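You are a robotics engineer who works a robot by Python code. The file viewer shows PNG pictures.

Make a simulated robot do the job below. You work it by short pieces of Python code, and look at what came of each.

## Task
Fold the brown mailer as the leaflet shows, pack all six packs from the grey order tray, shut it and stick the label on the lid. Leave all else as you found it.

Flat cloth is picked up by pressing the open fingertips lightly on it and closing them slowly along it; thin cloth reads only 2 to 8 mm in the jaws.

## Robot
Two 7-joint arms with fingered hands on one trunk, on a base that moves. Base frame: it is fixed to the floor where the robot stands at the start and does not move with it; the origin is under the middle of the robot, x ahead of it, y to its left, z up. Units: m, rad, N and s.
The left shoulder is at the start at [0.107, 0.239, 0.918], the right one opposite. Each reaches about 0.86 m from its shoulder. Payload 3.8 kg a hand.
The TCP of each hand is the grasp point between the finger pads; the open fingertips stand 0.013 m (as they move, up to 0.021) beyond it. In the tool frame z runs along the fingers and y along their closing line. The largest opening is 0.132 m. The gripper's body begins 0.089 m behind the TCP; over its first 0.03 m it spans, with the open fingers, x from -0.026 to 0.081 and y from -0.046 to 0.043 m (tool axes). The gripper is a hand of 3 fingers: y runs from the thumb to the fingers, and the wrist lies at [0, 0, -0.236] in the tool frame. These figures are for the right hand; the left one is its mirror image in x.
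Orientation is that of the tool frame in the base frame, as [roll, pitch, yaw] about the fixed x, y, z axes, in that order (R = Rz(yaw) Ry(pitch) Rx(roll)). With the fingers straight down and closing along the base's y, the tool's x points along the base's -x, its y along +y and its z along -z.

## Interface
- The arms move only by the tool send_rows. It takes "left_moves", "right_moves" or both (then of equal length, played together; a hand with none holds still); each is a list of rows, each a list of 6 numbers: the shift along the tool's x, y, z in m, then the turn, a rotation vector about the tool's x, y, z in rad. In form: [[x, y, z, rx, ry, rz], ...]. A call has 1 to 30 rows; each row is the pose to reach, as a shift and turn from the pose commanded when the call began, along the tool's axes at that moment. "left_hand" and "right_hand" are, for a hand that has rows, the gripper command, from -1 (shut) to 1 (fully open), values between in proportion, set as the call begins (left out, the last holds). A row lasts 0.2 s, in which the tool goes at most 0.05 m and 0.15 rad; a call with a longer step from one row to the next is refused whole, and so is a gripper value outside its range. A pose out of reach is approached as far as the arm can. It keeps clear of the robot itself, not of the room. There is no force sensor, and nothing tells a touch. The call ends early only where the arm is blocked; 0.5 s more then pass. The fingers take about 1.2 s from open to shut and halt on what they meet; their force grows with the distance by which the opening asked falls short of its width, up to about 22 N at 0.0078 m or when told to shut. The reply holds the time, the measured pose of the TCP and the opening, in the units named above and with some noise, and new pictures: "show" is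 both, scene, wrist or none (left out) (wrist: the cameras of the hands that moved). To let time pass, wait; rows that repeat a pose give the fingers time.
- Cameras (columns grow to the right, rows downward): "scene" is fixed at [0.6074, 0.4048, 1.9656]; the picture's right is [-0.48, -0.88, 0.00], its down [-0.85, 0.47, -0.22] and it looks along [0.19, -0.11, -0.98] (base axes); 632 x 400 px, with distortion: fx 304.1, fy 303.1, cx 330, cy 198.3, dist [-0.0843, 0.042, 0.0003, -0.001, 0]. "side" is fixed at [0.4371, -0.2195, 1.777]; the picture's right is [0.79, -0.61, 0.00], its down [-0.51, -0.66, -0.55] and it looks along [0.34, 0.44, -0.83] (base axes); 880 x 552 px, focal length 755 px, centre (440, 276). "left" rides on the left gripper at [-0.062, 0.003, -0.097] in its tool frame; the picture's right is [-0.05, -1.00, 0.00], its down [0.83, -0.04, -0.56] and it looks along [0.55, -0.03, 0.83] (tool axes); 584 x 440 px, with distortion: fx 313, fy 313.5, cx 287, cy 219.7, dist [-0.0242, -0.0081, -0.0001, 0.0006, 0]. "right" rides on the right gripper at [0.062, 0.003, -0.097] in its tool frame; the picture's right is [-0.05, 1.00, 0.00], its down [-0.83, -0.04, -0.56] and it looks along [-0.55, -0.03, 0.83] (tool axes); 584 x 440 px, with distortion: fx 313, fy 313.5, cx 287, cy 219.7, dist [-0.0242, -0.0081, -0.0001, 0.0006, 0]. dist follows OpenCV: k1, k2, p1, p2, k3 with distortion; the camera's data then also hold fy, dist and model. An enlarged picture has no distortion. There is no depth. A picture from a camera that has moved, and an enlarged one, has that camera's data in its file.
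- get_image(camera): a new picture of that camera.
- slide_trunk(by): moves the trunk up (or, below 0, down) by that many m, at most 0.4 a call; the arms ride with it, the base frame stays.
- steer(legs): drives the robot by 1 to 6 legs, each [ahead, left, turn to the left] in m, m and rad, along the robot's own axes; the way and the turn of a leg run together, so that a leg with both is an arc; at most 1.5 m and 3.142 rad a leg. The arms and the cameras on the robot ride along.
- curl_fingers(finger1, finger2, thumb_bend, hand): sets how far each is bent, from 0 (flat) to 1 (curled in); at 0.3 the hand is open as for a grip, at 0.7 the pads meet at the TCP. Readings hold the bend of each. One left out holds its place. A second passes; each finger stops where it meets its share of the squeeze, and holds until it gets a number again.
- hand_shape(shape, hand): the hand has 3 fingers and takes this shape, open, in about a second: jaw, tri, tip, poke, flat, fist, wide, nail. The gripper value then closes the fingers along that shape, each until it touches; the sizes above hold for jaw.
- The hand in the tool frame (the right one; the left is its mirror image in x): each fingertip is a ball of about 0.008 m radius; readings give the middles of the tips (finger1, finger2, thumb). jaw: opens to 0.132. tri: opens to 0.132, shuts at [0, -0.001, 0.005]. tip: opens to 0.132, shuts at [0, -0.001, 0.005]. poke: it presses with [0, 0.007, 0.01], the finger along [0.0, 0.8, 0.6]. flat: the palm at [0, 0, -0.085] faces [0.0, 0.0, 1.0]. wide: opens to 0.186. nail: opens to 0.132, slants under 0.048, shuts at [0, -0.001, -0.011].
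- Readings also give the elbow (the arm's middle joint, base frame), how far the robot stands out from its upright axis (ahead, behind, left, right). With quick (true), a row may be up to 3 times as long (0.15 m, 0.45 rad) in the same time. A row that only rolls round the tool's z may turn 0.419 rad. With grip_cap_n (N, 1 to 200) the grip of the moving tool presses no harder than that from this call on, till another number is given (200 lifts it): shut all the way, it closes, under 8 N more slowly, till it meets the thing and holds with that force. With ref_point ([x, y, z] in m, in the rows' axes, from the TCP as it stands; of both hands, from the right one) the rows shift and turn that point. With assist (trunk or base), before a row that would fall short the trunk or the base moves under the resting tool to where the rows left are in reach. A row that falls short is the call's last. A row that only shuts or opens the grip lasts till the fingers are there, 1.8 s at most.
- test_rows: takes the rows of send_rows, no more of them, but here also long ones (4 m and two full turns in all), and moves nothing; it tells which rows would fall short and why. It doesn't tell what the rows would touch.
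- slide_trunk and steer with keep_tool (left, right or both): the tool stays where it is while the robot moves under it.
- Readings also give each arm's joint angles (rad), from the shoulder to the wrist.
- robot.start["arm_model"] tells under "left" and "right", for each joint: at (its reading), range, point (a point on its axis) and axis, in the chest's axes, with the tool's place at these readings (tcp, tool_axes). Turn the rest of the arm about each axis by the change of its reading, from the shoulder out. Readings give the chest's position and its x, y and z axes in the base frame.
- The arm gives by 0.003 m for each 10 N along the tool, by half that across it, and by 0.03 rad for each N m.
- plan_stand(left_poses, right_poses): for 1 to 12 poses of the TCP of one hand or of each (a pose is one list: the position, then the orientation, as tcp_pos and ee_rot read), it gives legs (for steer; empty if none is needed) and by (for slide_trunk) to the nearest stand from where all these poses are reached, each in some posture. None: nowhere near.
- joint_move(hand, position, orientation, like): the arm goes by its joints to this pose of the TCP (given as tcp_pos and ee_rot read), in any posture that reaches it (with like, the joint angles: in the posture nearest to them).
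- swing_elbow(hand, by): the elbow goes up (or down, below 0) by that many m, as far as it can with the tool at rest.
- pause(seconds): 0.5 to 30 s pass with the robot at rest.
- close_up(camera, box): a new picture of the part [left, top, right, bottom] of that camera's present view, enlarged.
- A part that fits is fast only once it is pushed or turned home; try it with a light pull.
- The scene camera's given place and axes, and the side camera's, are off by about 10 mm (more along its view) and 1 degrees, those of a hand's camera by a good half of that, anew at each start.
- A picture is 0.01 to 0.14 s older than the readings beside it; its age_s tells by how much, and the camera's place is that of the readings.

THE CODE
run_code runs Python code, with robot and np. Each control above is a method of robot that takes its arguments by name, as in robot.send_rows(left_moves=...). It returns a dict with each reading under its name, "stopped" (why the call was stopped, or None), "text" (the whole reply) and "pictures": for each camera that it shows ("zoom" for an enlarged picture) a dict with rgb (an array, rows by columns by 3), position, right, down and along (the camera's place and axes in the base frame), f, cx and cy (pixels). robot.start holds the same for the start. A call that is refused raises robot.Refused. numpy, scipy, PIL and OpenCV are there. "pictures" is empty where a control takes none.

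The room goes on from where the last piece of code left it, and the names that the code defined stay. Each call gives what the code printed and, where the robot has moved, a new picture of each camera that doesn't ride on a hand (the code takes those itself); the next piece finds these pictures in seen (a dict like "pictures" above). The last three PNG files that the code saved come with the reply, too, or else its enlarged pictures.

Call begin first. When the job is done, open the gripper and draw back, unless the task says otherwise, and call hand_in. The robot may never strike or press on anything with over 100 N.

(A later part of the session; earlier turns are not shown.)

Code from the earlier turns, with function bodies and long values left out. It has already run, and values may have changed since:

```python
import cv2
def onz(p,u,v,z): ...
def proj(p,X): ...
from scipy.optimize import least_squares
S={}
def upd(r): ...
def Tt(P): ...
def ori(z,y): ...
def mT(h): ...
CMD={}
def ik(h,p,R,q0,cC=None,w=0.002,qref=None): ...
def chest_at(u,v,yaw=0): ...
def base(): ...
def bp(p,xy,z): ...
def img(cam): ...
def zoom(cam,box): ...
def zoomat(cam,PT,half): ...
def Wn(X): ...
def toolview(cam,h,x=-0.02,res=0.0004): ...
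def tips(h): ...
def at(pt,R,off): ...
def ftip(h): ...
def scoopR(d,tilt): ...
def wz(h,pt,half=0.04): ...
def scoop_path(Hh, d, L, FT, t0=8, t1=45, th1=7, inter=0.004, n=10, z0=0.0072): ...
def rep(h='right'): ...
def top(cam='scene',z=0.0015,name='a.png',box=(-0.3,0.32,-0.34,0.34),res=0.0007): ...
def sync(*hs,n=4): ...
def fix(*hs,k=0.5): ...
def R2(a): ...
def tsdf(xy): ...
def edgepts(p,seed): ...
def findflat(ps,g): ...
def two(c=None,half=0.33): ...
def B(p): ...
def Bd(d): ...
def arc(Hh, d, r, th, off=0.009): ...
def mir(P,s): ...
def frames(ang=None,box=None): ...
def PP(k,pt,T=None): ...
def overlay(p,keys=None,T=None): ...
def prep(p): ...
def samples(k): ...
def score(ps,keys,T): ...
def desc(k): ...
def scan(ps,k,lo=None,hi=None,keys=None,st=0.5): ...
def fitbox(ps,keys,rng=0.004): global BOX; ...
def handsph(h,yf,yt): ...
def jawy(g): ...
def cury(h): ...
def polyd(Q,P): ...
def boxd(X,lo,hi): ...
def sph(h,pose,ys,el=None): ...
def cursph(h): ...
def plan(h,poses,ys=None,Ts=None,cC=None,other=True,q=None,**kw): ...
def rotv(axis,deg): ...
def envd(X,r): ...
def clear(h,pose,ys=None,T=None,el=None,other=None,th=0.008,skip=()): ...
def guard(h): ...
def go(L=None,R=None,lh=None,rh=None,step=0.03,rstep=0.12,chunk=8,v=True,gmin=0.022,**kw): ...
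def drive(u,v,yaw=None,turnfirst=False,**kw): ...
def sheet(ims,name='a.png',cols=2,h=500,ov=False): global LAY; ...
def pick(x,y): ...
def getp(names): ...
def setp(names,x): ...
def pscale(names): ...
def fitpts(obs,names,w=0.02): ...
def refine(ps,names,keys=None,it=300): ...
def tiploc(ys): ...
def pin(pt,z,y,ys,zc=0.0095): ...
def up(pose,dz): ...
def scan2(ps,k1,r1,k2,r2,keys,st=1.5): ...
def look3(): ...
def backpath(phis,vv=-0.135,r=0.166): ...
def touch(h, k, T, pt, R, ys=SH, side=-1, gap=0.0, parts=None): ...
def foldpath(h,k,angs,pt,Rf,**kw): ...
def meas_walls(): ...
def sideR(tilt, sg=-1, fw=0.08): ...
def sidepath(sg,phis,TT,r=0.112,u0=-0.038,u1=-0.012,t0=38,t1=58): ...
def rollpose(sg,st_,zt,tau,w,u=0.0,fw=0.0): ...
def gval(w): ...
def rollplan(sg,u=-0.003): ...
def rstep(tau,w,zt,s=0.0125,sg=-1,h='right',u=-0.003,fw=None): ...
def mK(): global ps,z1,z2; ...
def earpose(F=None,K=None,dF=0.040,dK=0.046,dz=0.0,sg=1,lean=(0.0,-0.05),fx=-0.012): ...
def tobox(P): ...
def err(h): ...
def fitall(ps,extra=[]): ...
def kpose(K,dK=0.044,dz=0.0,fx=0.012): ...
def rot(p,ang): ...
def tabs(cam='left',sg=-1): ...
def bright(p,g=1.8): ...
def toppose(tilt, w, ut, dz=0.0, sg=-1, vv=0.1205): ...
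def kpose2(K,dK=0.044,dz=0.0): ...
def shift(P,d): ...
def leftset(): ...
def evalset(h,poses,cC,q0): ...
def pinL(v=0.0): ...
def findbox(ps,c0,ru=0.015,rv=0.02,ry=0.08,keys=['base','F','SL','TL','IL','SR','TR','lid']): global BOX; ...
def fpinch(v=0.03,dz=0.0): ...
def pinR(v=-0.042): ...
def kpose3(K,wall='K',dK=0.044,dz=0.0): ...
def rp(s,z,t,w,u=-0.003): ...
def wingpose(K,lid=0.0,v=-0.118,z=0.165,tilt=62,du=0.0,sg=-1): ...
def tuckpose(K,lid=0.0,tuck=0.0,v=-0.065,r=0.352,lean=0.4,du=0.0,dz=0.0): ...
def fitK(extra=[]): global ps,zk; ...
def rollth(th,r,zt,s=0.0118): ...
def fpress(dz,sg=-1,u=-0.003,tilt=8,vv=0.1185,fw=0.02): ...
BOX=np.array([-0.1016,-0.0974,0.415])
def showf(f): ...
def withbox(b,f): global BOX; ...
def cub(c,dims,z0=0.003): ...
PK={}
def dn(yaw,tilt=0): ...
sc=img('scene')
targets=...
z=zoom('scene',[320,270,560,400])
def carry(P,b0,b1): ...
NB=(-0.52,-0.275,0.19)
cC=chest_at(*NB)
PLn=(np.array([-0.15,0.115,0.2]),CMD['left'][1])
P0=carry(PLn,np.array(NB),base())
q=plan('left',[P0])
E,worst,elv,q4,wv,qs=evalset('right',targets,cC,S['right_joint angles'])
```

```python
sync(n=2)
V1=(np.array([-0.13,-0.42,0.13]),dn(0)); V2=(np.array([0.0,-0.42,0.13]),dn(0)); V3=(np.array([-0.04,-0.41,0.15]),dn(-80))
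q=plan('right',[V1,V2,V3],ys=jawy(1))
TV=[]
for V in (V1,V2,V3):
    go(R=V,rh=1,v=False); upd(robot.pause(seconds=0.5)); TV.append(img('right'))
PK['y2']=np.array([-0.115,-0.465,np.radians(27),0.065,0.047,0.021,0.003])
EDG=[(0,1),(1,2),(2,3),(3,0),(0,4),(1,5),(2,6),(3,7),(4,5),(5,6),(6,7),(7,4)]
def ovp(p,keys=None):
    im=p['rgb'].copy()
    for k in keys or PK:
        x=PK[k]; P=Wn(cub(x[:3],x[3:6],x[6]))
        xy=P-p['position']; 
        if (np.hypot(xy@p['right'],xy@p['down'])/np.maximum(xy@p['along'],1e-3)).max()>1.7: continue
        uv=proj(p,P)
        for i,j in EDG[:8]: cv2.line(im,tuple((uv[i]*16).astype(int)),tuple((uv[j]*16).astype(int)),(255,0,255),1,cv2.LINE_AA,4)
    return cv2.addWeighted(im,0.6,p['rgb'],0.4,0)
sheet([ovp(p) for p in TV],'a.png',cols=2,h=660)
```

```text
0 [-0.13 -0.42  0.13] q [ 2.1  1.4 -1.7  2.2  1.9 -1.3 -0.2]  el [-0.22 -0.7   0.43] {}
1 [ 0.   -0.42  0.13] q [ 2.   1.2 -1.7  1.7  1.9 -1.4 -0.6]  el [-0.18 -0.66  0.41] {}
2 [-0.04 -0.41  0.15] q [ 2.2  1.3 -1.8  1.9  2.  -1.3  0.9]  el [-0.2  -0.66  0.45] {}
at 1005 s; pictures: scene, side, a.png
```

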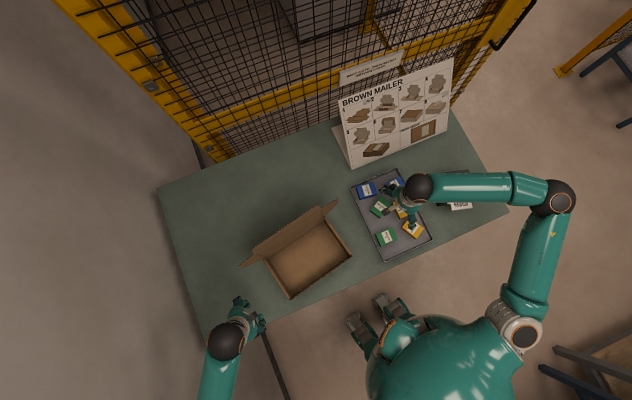

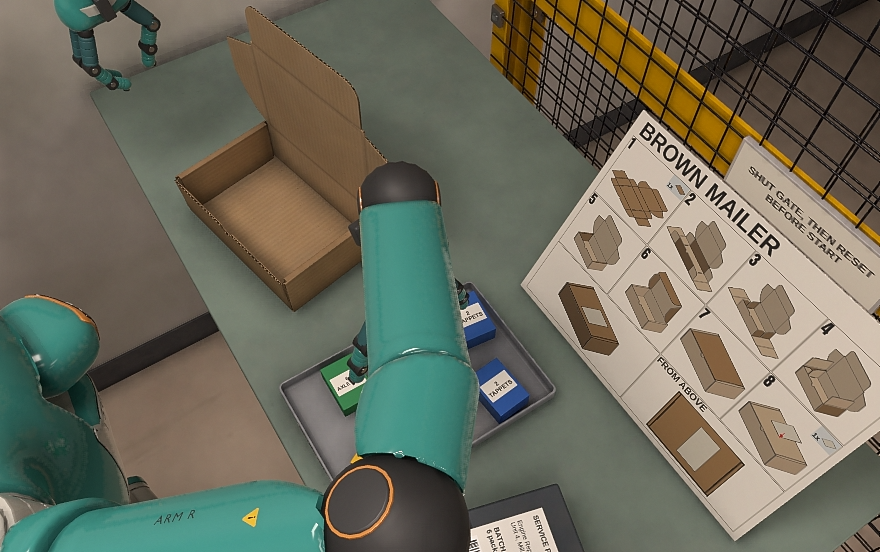

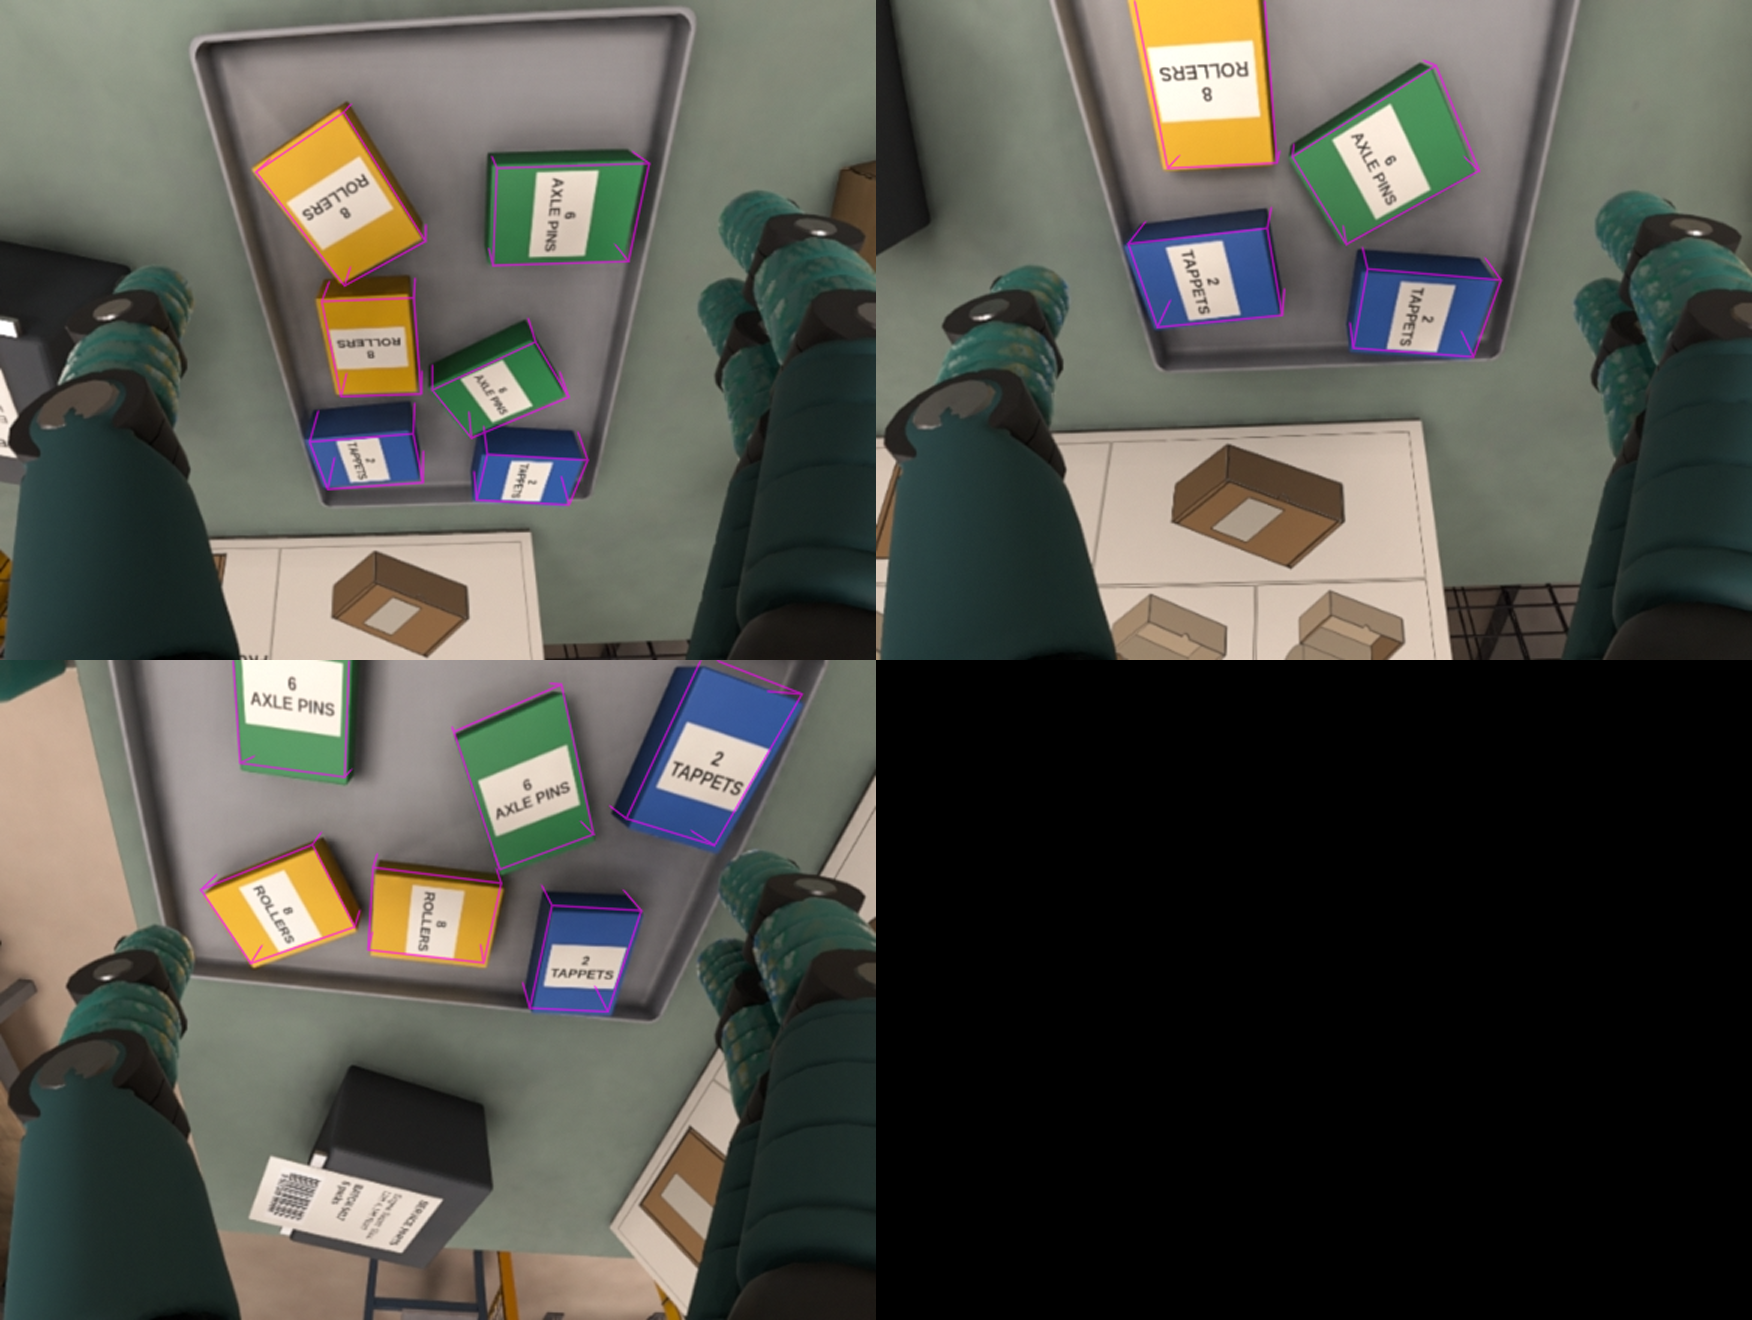

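```python
sheet(TV,'c.png',cols=2,h=660)
for nm_,pts in (('right',[(212,120),(257,278),(300,425)]),('left',[(680,85),(648,240),(612,405)]),('near',[(300,33),(440,23),(600,12)]),('far',[(1200,370),(1300,367)])):
    print(nm_,[np.round(Tt(onz(*pick(*p),0.882+0.015))[:2],4).tolist() for p in pts])
TRAY=[-0.183,0.116,-0.512,-0.313]
def packd(X,r,x):
    Q=np.c_[(X[:,:2]-x[:2])@R2(x[2]),X[:,2]]; return boxd(Q,[-x[3]/2,-x[4]/2,x[6]],[x[3]/2,x[4]/2,x[6]+x[5]])-r
def rimd(X,r):
    u0,u1,v0,v1=TRAY; t=0.004
    return np.min([boxd(X,a,b) for a,b in(([u0,v0,0],[u0+t,v1,.015]),([u1-t,v0,0],[u1,v1,.015]),([u0,v0,0],[u1,v0+t,.015]),([u0,v1-t,0],[u1,v1,.015]))],0)-r
def grip(k,mode,flip,zt=None):
    x=PK[k]; yaw=np.degrees(x[2])+(0 if mode=='s' else 90); yaw=(yaw+90)%180-90
    if flip: yaw=yaw-180 if yaw>0 else yaw+180
    zt=zt or x[6]+x[5]/2+0.001
    return (np.array([x[0],x[1],zt+0.005]),dn(yaw)),yaw,(x[4] if mode=='s' else x[3])
def gclear(k,P,w,left):
    nm,X,r=sph('right',P,jawy(gval(w))); o={j:packd(X,r,PK[j]).min() for j in left if j!=k}; o['rim']=rimd(X,r).min()
    return {j:round(d*1000) for j,d in o.items() if d<0.012}
for k in PK:
    for mode in 'sl':
        for flip in (0,1):
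            P,yaw,w=grip(k,mode,flip)
            if abs(yaw)<=130: print(k,mode,round(yaw),gclear(k,P,w+0.01,list(PK)))
```

```text
right [[-0.1538, -0.5174], [-0.0775, -0.5177], [0.0289, -0.5181]]
left [[-0.1562, -0.3201], [-0.0873, -0.3201], [0.0226, -0.3204]]
near [[-0.1829, -0.473], [-0.1828, -0.4181], [-0.1833, -0.3567]]
far [[0.1153, -0.4944], [0.1162, -0.4358]]
b1 s 82 {'g1': 4, 'rim': -6}
b1 s -98 {'rim': -7}
b1 l -8 {'rim': -1}
b2 s -87 {'y1': 5}
b2 s 93 {'y1': 1, 'rim': 11}
b2 l 3 {'g1': 6, 'rim': 2}
g1 s -62 {'b1': -4}
g1 s 118 {'b1': 8, 'y1': 6}
g1 l 28 {'b2': 2}
y1 s -1 {'g1': 2, 'rim': 2}
y1 l 89 {'b2': 4, 'y2': -8}
y1 l -91 {'b2': -2, 'y2': -8}
g2 s 89 {}
g2 s -91 {}
g2 l -1 {'y2': 11, 'rim': -7}
y2 s 27 {'rim': 2}
y2 l -63 {'y1': -8}
y2 l 117 {'y1': -3, 'rim': 4}
at 1005 s; pictures: c.png
```

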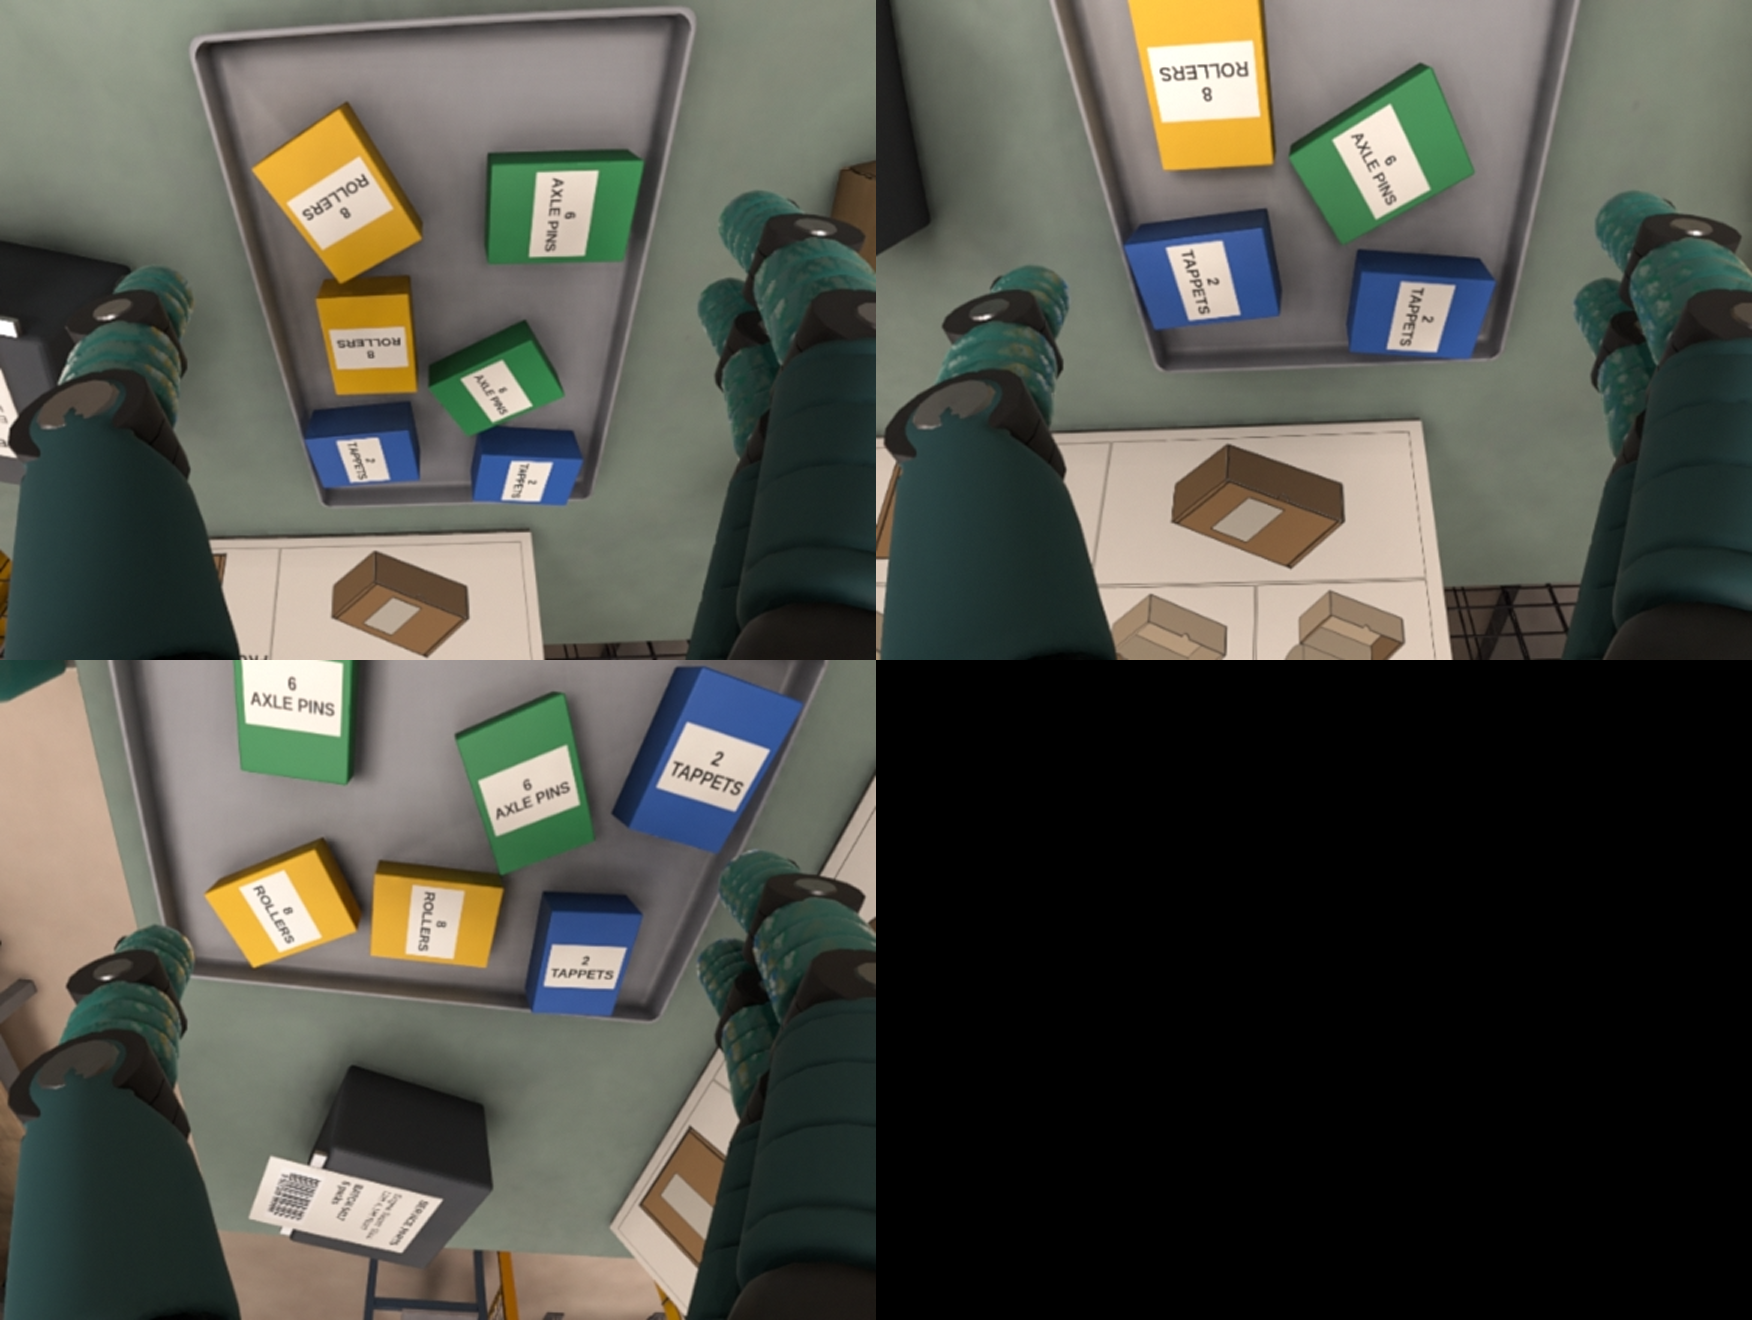

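```python
o2={'y2':[(252,170),(343,109),(422,239),(341,283),(206,893),(319,849),(358,930),(253,966)],
'g2':[(491,166),(642,160),(626,261),(488,263),(241,768),(349,781)],
'y1':[(317,299),(412,295),(417,391),(333,394),(1164,170),(1274,163),(374,873),(504,886),(486,966),(371,954)],
'g1':[(429,383),(531,340),(564,394),(469,436),(1290,158),(1431,68),(1474,171),(1342,243),(455,739),(563,692),(595,838),(505,873)],
'b2':[(1125,243),(1269,225),(1280,316),(1154,330),(551,908),(641,912),(614,1015),(533,1013)],
'b1':[(1357,268),(1495,278),(1472,357),(1351,350),(702,667),(800,700),(718,852),(628,822)]}
for k,pts in o2.items():
    d=[pick(*p) for p in pts]
    def f(x):
        C=Wn(cub(x[:3],x[3:6],0.003))[:4]; r=[]
        for p,u,v in d:
            e=proj(p,C)-[u,v]; r+=list(e[np.argmin(np.linalg.norm(e,axis=1))])
        return np.array(r)
    s=least_squares(f,PK[k][:6],x_scale=[.001,.001,.02,.001,.001,.001]); print(k,np.round(s.x,4),np.degrees(s.x[2]).round(1),'rms',np.sqrt(np.mean(s.fun**2)).round(2),'d',np.round((s.x[:2]-PK[k][:2])*1000,1)); PK[k]=np.r_[s.x,0.003]
TRAY=[-0.183,0.116,-0.517,-0.318]
for k in PK:
    for mode in 'sl':
        for flip in (0,1):
            P,yaw,w=grip(k,mode,flip)
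            if abs(yaw)<=130: print(k,mode,flip,round(yaw),gclear(k,P,w+0.01,list(PK)))
```

```text
y2 [-0.1141 -0.4678  0.4592  0.0662  0.048   0.0167] 26.3 rms 1.18 d [ 0.9 -2.8]
g2 [-0.1041 -0.3655  1.5586  0.067   0.048   0.0171] 89.3 rms 0.78 d [ 0.2 -1.7]
y1 [-0.0337 -0.4639  3.135   0.0652  0.0484  0.0185] 179.6 rms 1.1 d [ 1.3 -3. ]
g1 [ 0.002  -0.3932  2.0694  0.0653  0.0469  0.0179] 118.6 rms 1.32 d [ 1.4 -1.8]
b2 [ 0.0489 -0.4755  1.644   0.0652  0.0471  0.0295] 94.2 rms 1.41 d [-0.  -0.4]
b1 [ 0.077  -0.3729  1.4496  0.065   0.0473  0.0249] 83.1 rms 1.49 d [ 0.9 -2.6]
b1 s 0 83 {'g1': 3, 'rim': -6}
b1 s 1 -97 {'rim': -7}
b1 l 0 -7 {'rim': -4}
b2 s 0 -86 {'y1': 5}
b2 s 1 94 {'y1': 1}
b2 l 0 4 {'b1': 11, 'g1': 5, 'rim': -1}
g1 s 0 -61 {'b1': -5}
g1 s 1 119 {'b1': 7, 'y1': 7}
g1 l 0 29 {'b2': 0}
y1 s 0 0 {'g1': 2, 'rim': 3}
y1 l 0 90 {'b2': 1, 'y2': -8}
y1 l 1 -90 {'b2': -5, 'y2': -8}
g2 s 0 89 {}
g2 s 1 -91 {}
g2 l 0 -1 {'y2': 12, 'rim': -8}
y2 s 0 26 {'rim': 3}
y2 l 0 -64 {'y1': -8}
y2 l 1 116 {'y1': -3, 'rim': 6}
at 1005 s; pictures: none, as the robot has not moved
```

```python
for z_ in (0.01,0.015,0.02,0.025): print(z_,np.round(Tt(onz(*pick(400,997),0.882+z_))[1],4),np.round(Tt(onz(*pick(257,278),0.882+z_))[1],4))
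for k in PK: PK[k][3:7]=[0.065,0.047,0.026 if k[0]=='b' else 0.020,0.003]
def pickup(k,mode,flip,zt=None,extra=0.010,dy=0.0,cap=12):
    P,yaw,w=grip(k,mode,flip,zt); P=up(P,P[1][:,1]*dy)
    go(R=up(P,0.12-P[0][2]),rh=gval(w+extra),v=False,grip_cap_n=200)
    go(R=up(P,0.03),v=False); upd(robot.pause(seconds=0.5))
    e=mT('right')[0]-up(P,0.03)[0]; Pc=up(P,-e); 
    go(R=Pc,step=0.01,v=False); print('at',np.round((mT('right')[0]-P[0])*1000,1),S['right_width'])
    go(R=[Pc]*3,rh=gval(w-0.014),grip_cap_n=cap,v=False); upd(robot.pause(seconds=0.7)); G=mT('right'); print('width',S['right_width'],np.round(S['right_fingertips'],4).tolist())
    return G
PKleft=list(PK)
P,yaw,w=grip('g2','s',1)
q=plan('right',[up(P,0.1),P],ys=jawy(gval(0.057)),skip=('tray','table'))
byaw=np.degrees(BOX[2])
plan('right',[(B([0,-0.048,z_]),dn(byaw)) for z_ in(0.14,0.018)],ys=jawy(gval(0.054)),q=q)
G=pickup('g2','s',1)
go(R=up(CMD['right'],0.02),step=0.007,v=False); go(R=up(CMD['right'],0.09))
sheet([img('right'),zoomat('scene',[-0.1,-0.38,0.05],0.15)],'a.png',cols=2,h=560)
```

```text
0.01 -0.5242 -0.5199
0.015 -0.5207 -0.5177
0.02 -0.5171 -0.5155
0.025 -0.5136 -0.5132
0 [-0.104 -0.366  0.119] q [ 2.2  1.2 -1.8  2.1  1.9 -1.2  1.4]  el [-0.18 -0.64  0.45] {}
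1 [-0.104 -0.366  0.019] q [ 2.   1.1 -1.9  2.1  1.7 -1.   1.5]  el [-0.16 -0.62  0.4 ] {}
0 [-0.049 -0.13   0.14 ] q [ 2.1  0.5 -1.5  1.2  1.9 -1.5 -0.4]  el [-0.14 -0.41  0.39] {}
1 [-0.049 -0.13   0.018] q [ 1.9  0.4 -1.6  1.3  1.8 -1.3 -0.4]  el [-0.13 -0.41  0.33] {'ftip>table': 5, 'ttip>table': 6, 'ftip>base': 3, 'ttip>base': 4, 'tM>IR': 5}
at [-2.3 -1.6 -2.4] 0.0568
width 0.044 [[0.0122, 0.0301, 0.0053], [-0.0124, 0.0304, 0.0052], [-0.0004, -0.0303, 0.0041]]
R p [-0.1069 -0.3689  0.1267] err [ 0.706  -1.7251 -2.5   ] rerr [ 0.002  0.004 -0.001] w 0.0439 q [2.253, 1.218, -1.869, 2.105, 1.96, -1.223, 1.377] elb [-0.19 -0.64  0.45]
at 1013 s; pictures: scene, side, a.png
```

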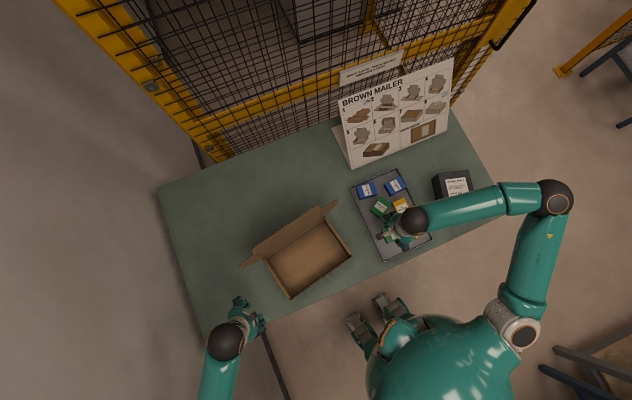

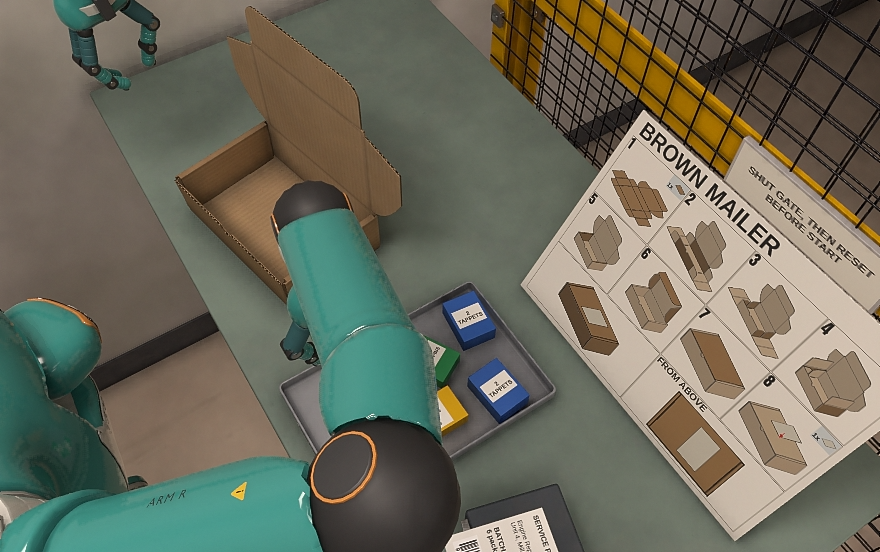

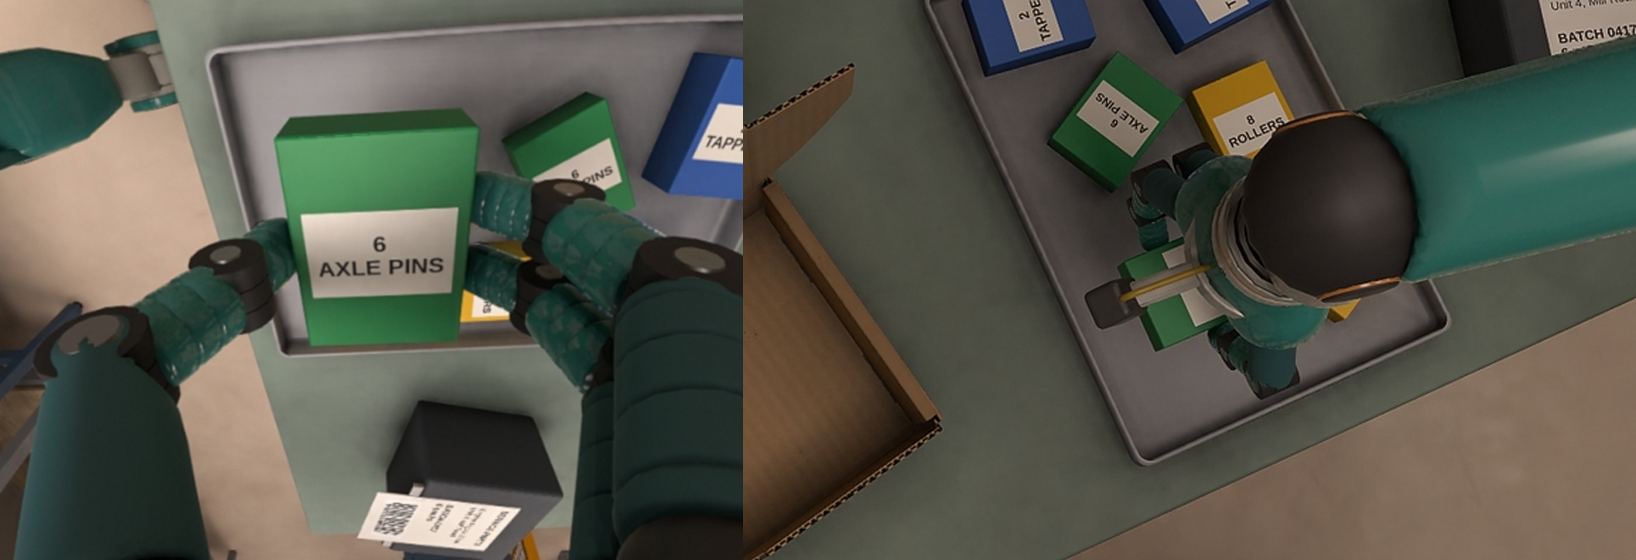

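```python
def settle(h,P,n=2,tol=0.0008):
    for i in range(n):
        e=mT(h)[0]-P[0]
        if np.linalg.norm(e)<tol: break
        go(**{h[0].upper():up(CMD[h],-e*0.9)},v=False)
    return np.round((mT(h)[0]-P[0])*1000,1)
def place(pt,yaw,z,w,extra=0.007,zup=0.14,look=True):
    R_=dn(yaw); P=(np.array([pt[0],pt[1],z]),R_)
    c=CMD['right']; go(R=[(np.array([c[0][0],c[0][1],zup]),R_),up(P,zup-z)],v=False)
    go(R=up(P,0.012),step=0.02,v=False); print('above',settle('right',up(P,0.012)))
    go(R=up(CMD['right'],-0.012),step=0.004,v=False); print('down',np.round((mT('right')[0]-P[0])*1000,1))
    go(R=[CMD['right']]*2,rh=gval(w+extra),v=False); upd(robot.pause(seconds=0.6))
    im=img('right')
    go(R=up(CMD['right'],0.02),step=0.007,v=False); go(R=up(P,zup-z),step=0.025,v=False)
    return im
PKleft.remove('g2')
im=place(B([0,-0.048,0]),byaw,G[0][2]-0.001,0.047)
PK['g2'][:3]=np.r_[B([0,-0.048,0])[:2],BOX[2]]; PK['g2'][6]=0.002
sheet([im,ovp(img('right')),ovp(zoomat('scene',B([0,0,0.03]),0.15)),ovp(img('left'))],'a.png',cols=2,h=500)
```

```text
above [-0.1 -0.7  0.3]
down [-0.2 -0.8  1.8]
at 1027 s; pictures: scene, side, a.png
```

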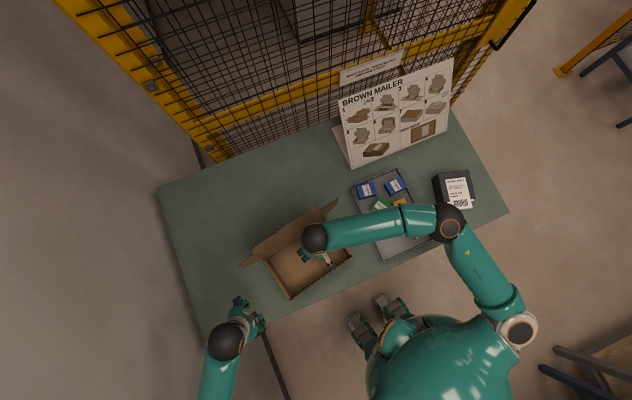

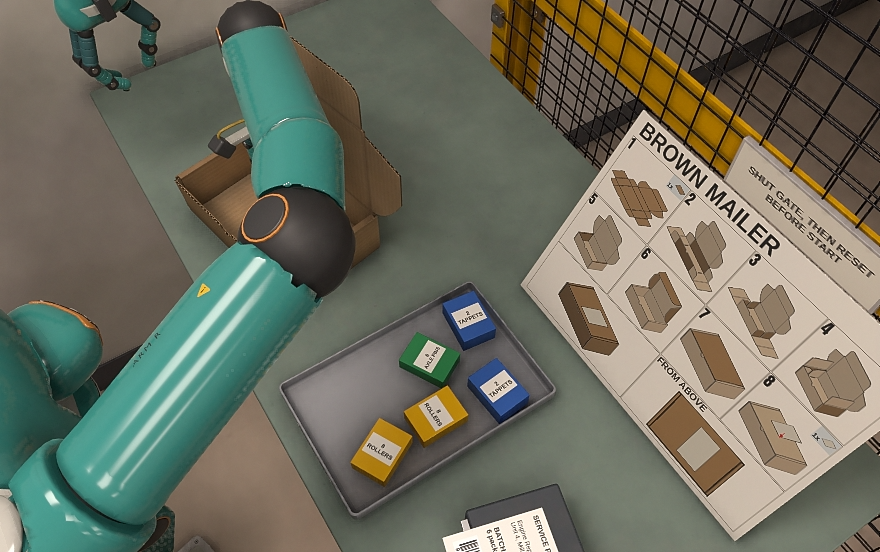

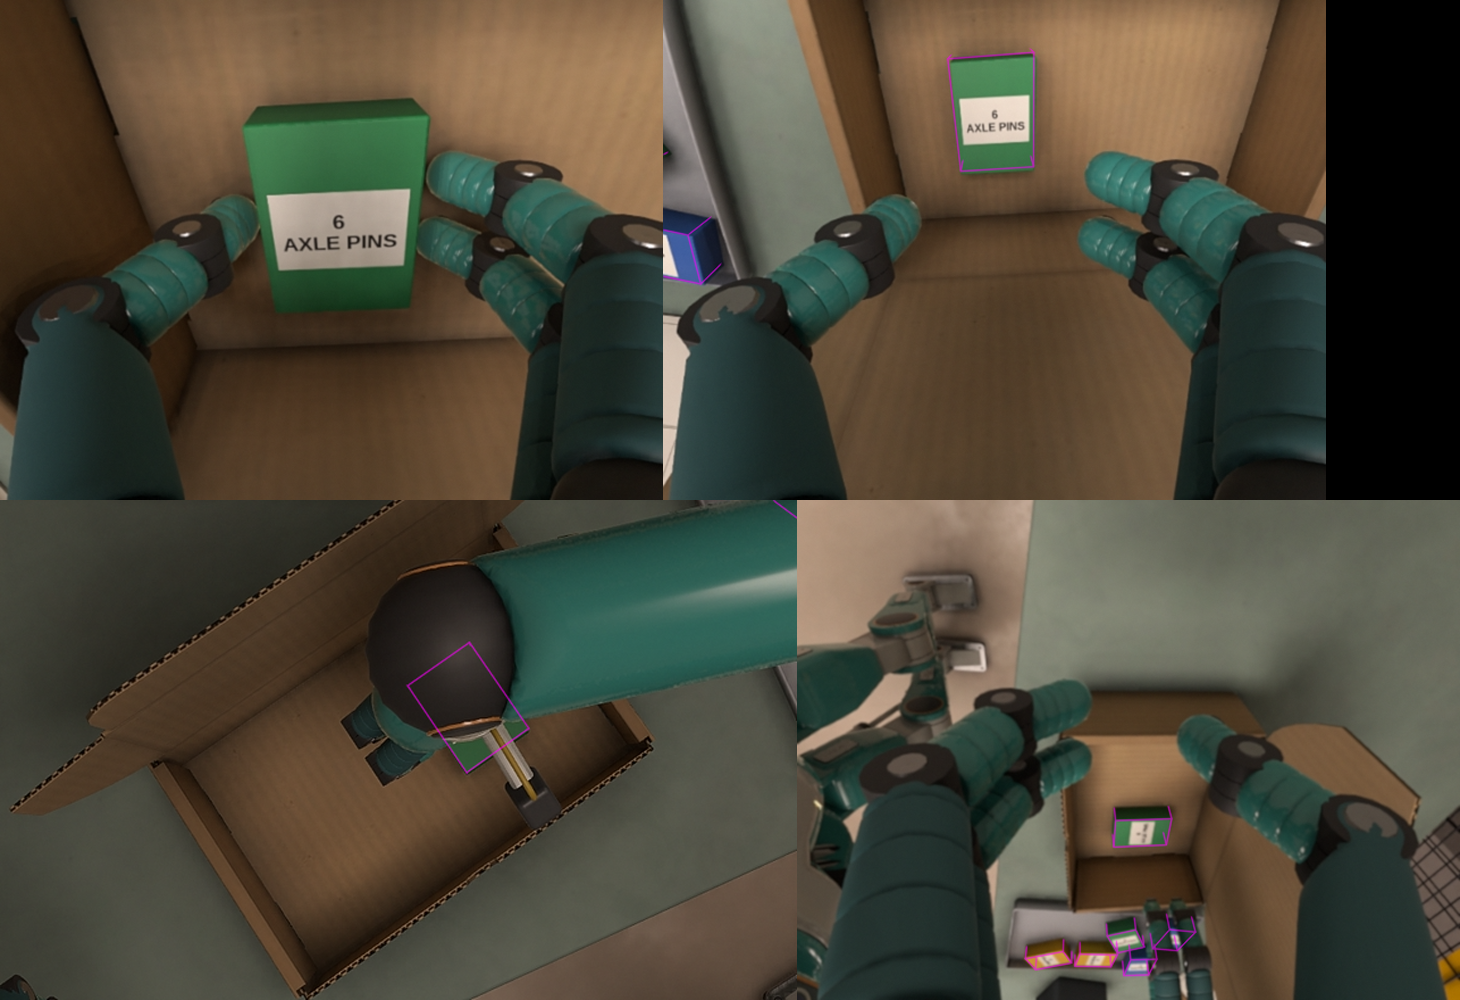

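```python
def rimd(X,r,hh=0.02):
    u0,u1,v0,v1=TRAY; t=0.005
    return np.min([boxd(X,a,b) for a,b in(([u0,v0,0],[u0+t,v1,hh]),([u1-t,v0,0],[u1,v1,hh]),([u0,v0,0],[u1,v0+t,hh]),([u0,v1-t,0],[u1,v1,hh]))],0)-r
def pickup(k,mode,flip,zt=None,extra=0.010,dy=0.0,cap=12,look=False):
    P,yaw,w=grip(k,mode,flip,zt); P=up(P,P[1][:,1]*dy); print(k,'yaw',round(yaw),'clear',gclear(k,P,w+extra,PKleft))
    c=CMD['right']; zup=max(0.14,c[0][2])
    go(R=[(np.array([P[0][0],P[0][1],zup]),c[1]),up(P,0.11-P[0][2])],rh=gval(w+extra),v=False,grip_cap_n=200)
    go(R=up(P,0.028),v=False); settle('right',up(P,0.028))
    im=img('right')
    go(R=up(CMD['right'],-0.028),step=0.008,v=False); print('at',np.round((mT('right')[0]-P[0])*1000,1),S['right_width'])
    go(R=[CMD['right']]*3,rh=gval(w-0.014),grip_cap_n=cap,v=False); upd(robot.pause(seconds=0.7)); G=mT('right'); print('width',S['right_width'],np.round(S['right_fingertips'],4).tolist())
    go(R=up(CMD['right'],0.025),step=0.007,v=False)
    return G,im
G,im=pickup('y2','s',0,extra=0.008,dy=0.001)
go(R=up(CMD['right'],0.09))
sheet([ovp(im),img('right')],'a.png',cols=2,h=560)
```

```text
y2 yaw 26 clear {'rim': 3}
at [-0.4 -0.1 -1.9] 0.0544
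width 0.0442 [[0.0114, 0.0297, 0.0051], [-0.0118, 0.0303, 0.0052], [0.0009, -0.0303, 0.0039]]
R p [-0.1137 -0.4665  0.1307] err [ 2.1542  1.6814 -2.04  ] rerr [ 0.001  0.    -0.005] w 0.0442 q [2.066, 1.569, -1.662, 2.224, 1.883, -1.398, -0.819] elb [-0.25 -0.73  0.41]
at 1038 s; pictures: scene, side, a.png
```

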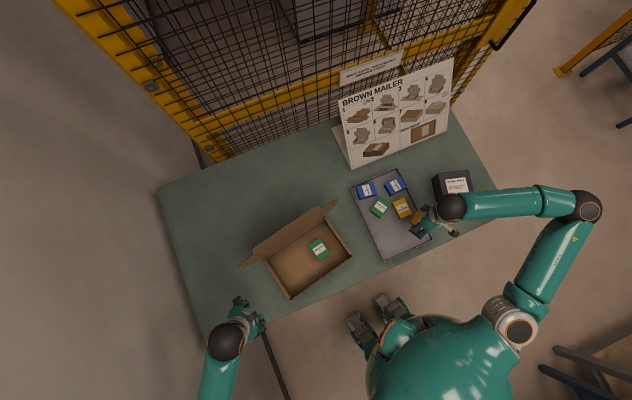

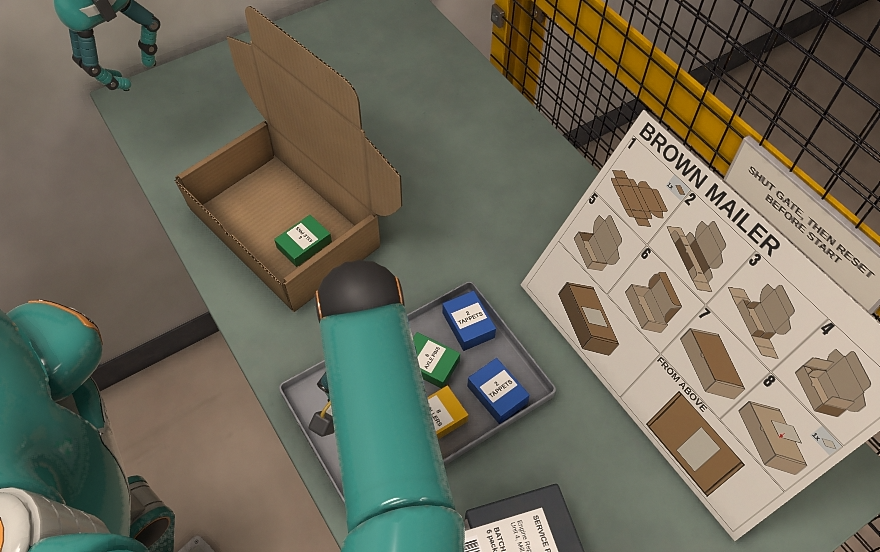

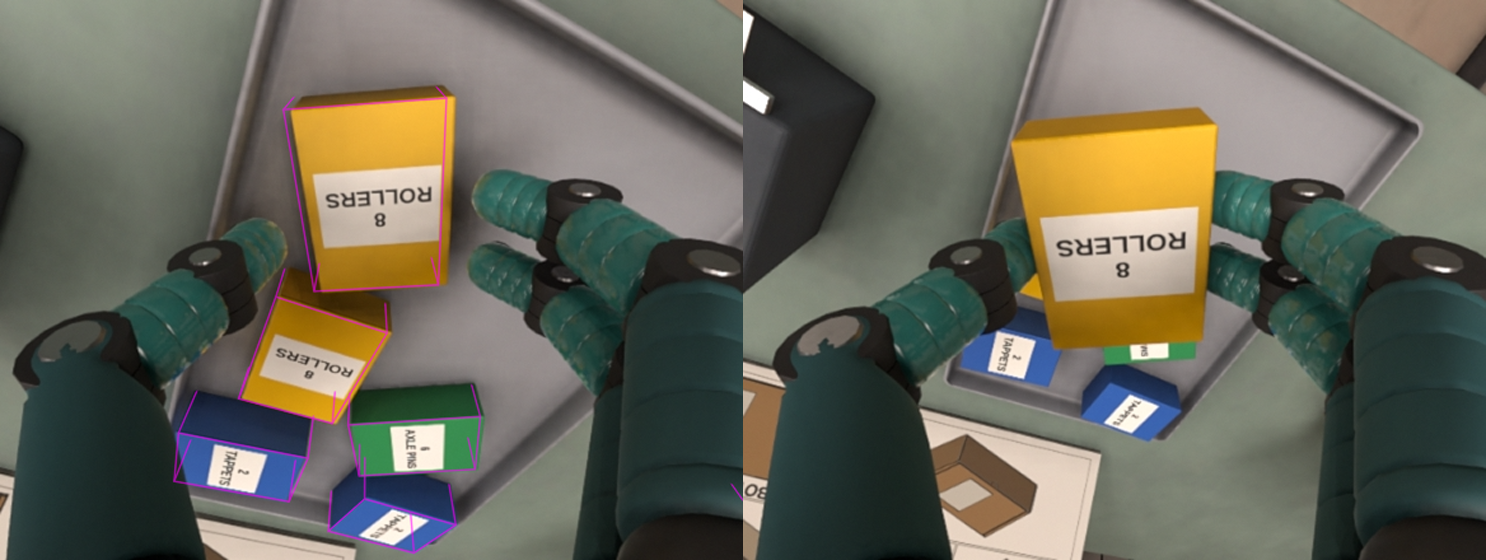

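```python
PKleft.remove('y2')
im=place(B([0,-0.048,0]),byaw,G[0][2]-0.001+0.0205,0.047)
PK['y2'][:3]=np.r_[B([0,-0.048,0])[:2],BOX[2]]; PK['y2'][6]=0.0225
sheet([im,ovp(img('right')),ovp(zoomat('left',B([0,-0.048,0.03]),0.07))],'a.png',cols=3,h=460)
for k in PKleft:
    for mode in 'sl':
        for flip in (0,1):
            P,yaw,w=grip(k,mode,flip)
            if abs(yaw)<=130: print(k,mode,flip,round(yaw),gclear(k,P,w+0.008,PKleft))
```

```text
above [-1.  -1.4 -0.1]
down [1.7 0.1 0.9]
b1 s 0 83 {'g1': 3, 'rim': -8}
b1 s 1 -97 {'rim': -8}
b1 l 0 -7 {'rim': -4}
b2 s 0 -86 {'y1': 4, 'rim': 12}
b2 s 1 94 {'y1': 0}
b2 l 0 4 {'b1': 11, 'g1': 5, 'rim': -4}
g1 s 0 -61 {'b1': -5}
g1 s 1 119 {'b1': 8, 'y1': 8}
g1 l 0 29 {'b2': 2}
y1 s 0 0 {'g1': 3, 'rim': 2}
y1 l 0 90 {'b2': 3}
y1 l 1 -90 {'b2': -3}
at 1049 s; pictures: scene, side, a.png
```

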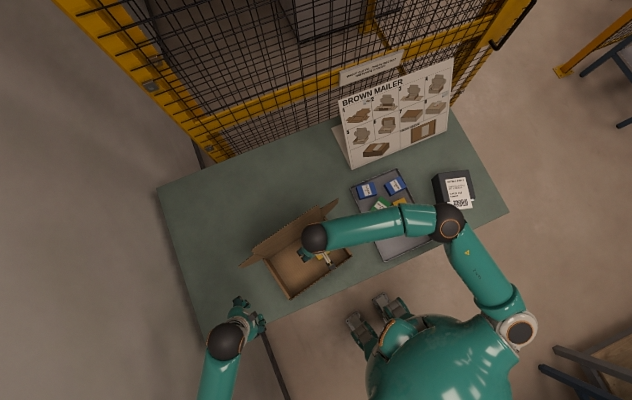

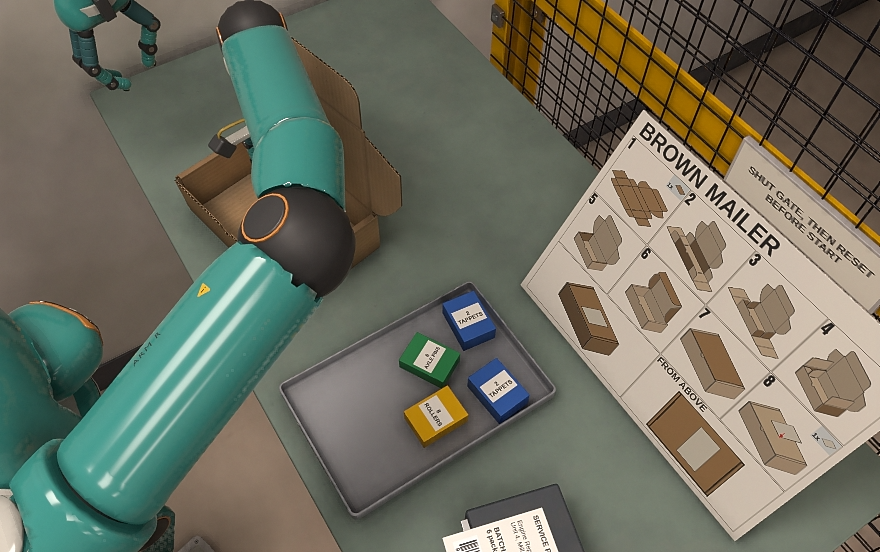

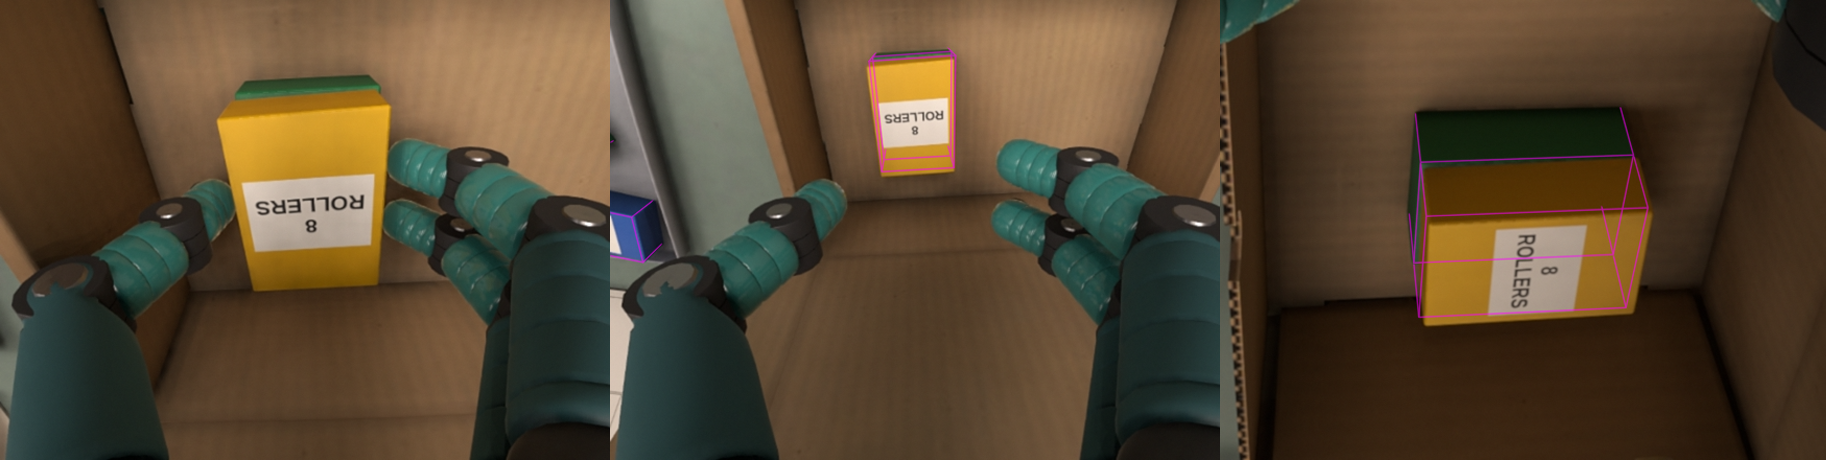

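```python
plan('right',[(B([-0.001,0.004,z_]),dn(byaw+90)) for z_ in(0.14,0.07,0.018)],ys=jawy(gval(0.072)),th=0.015,skip=('table','base'))
plan('right',[(B([-0.001,0.056,z_]),dn(byaw-90)) for z_ in(0.14,0.07,0.018)],ys=jawy(gval(0.072)),th=0.015,skip=('table','base'))
G,im=pickup('y1','l',0,extra=0.008,dy=0.001)
go(R=up(CMD['right'],0.09))
sheet([ovp(im),img('right')],'a.png',cols=2,h=560)
```

```text
0 [-0.06  -0.079  0.14 ] q [ 2.1  0.3 -1.5  1.1  1.9 -1.5 -2. ]  el [-0.15 -0.37  0.38] {'tM>lid': 13}
1 [-0.06  -0.079  0.07 ] q [ 2.   0.3 -1.5  1.1  1.8 -1.4 -1.9]  el [-0.14 -0.37  0.34] {'tM>lid': 12}
2 [-0.06  -0.079  0.018] q [ 1.9  0.3 -1.6  1.1  1.8 -1.3 -1.9]  el [-0.14 -0.36  0.31] {'tM>K': 11, 'tM>lid': 13}
0 [-0.07  -0.028  0.14 ] q [ 2.3  0.1 -1.7  0.8  2.2 -1.5  1. ]  el [-0.19 -0.3   0.39] {'fM>lid': 15}
1 [-0.07  -0.028  0.07 ] q [ 2.2  0.1 -1.8  0.8  2.2 -1.3  1.1]  el [-0.18 -0.3   0.36] {'fM>lid': 13}
2 [-0.07  -0.028  0.018] q [ 2.1  0.  -1.8  0.8  2.1 -1.3  1.1]  el [-0.18 -0.3   0.33] {'tM>F': 13, 'fM>K': 13, 'fM>lid': 15}
y1 yaw 90 clear {'b2': 4}
at [-0.  -1.8 -0.8] 0.0718
width 0.0609 [[0.0121, 0.0396, 0.0056], [-0.0118, 0.0391, 0.0053], [-0.0003, -0.0388, 0.004]]
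R p [-0.0374 -0.4668  0.1335] err [-1.9101 -1.7186  0.22  ] rerr [ 0.001  0.003 -0.002] w 0.0609 q [1.944, 1.435, -1.574, 1.916, 1.868, -1.452, -2.094] elb [-0.21 -0.71  0.4 ]
at 1063 s; pictures: scene, side, a.png
```

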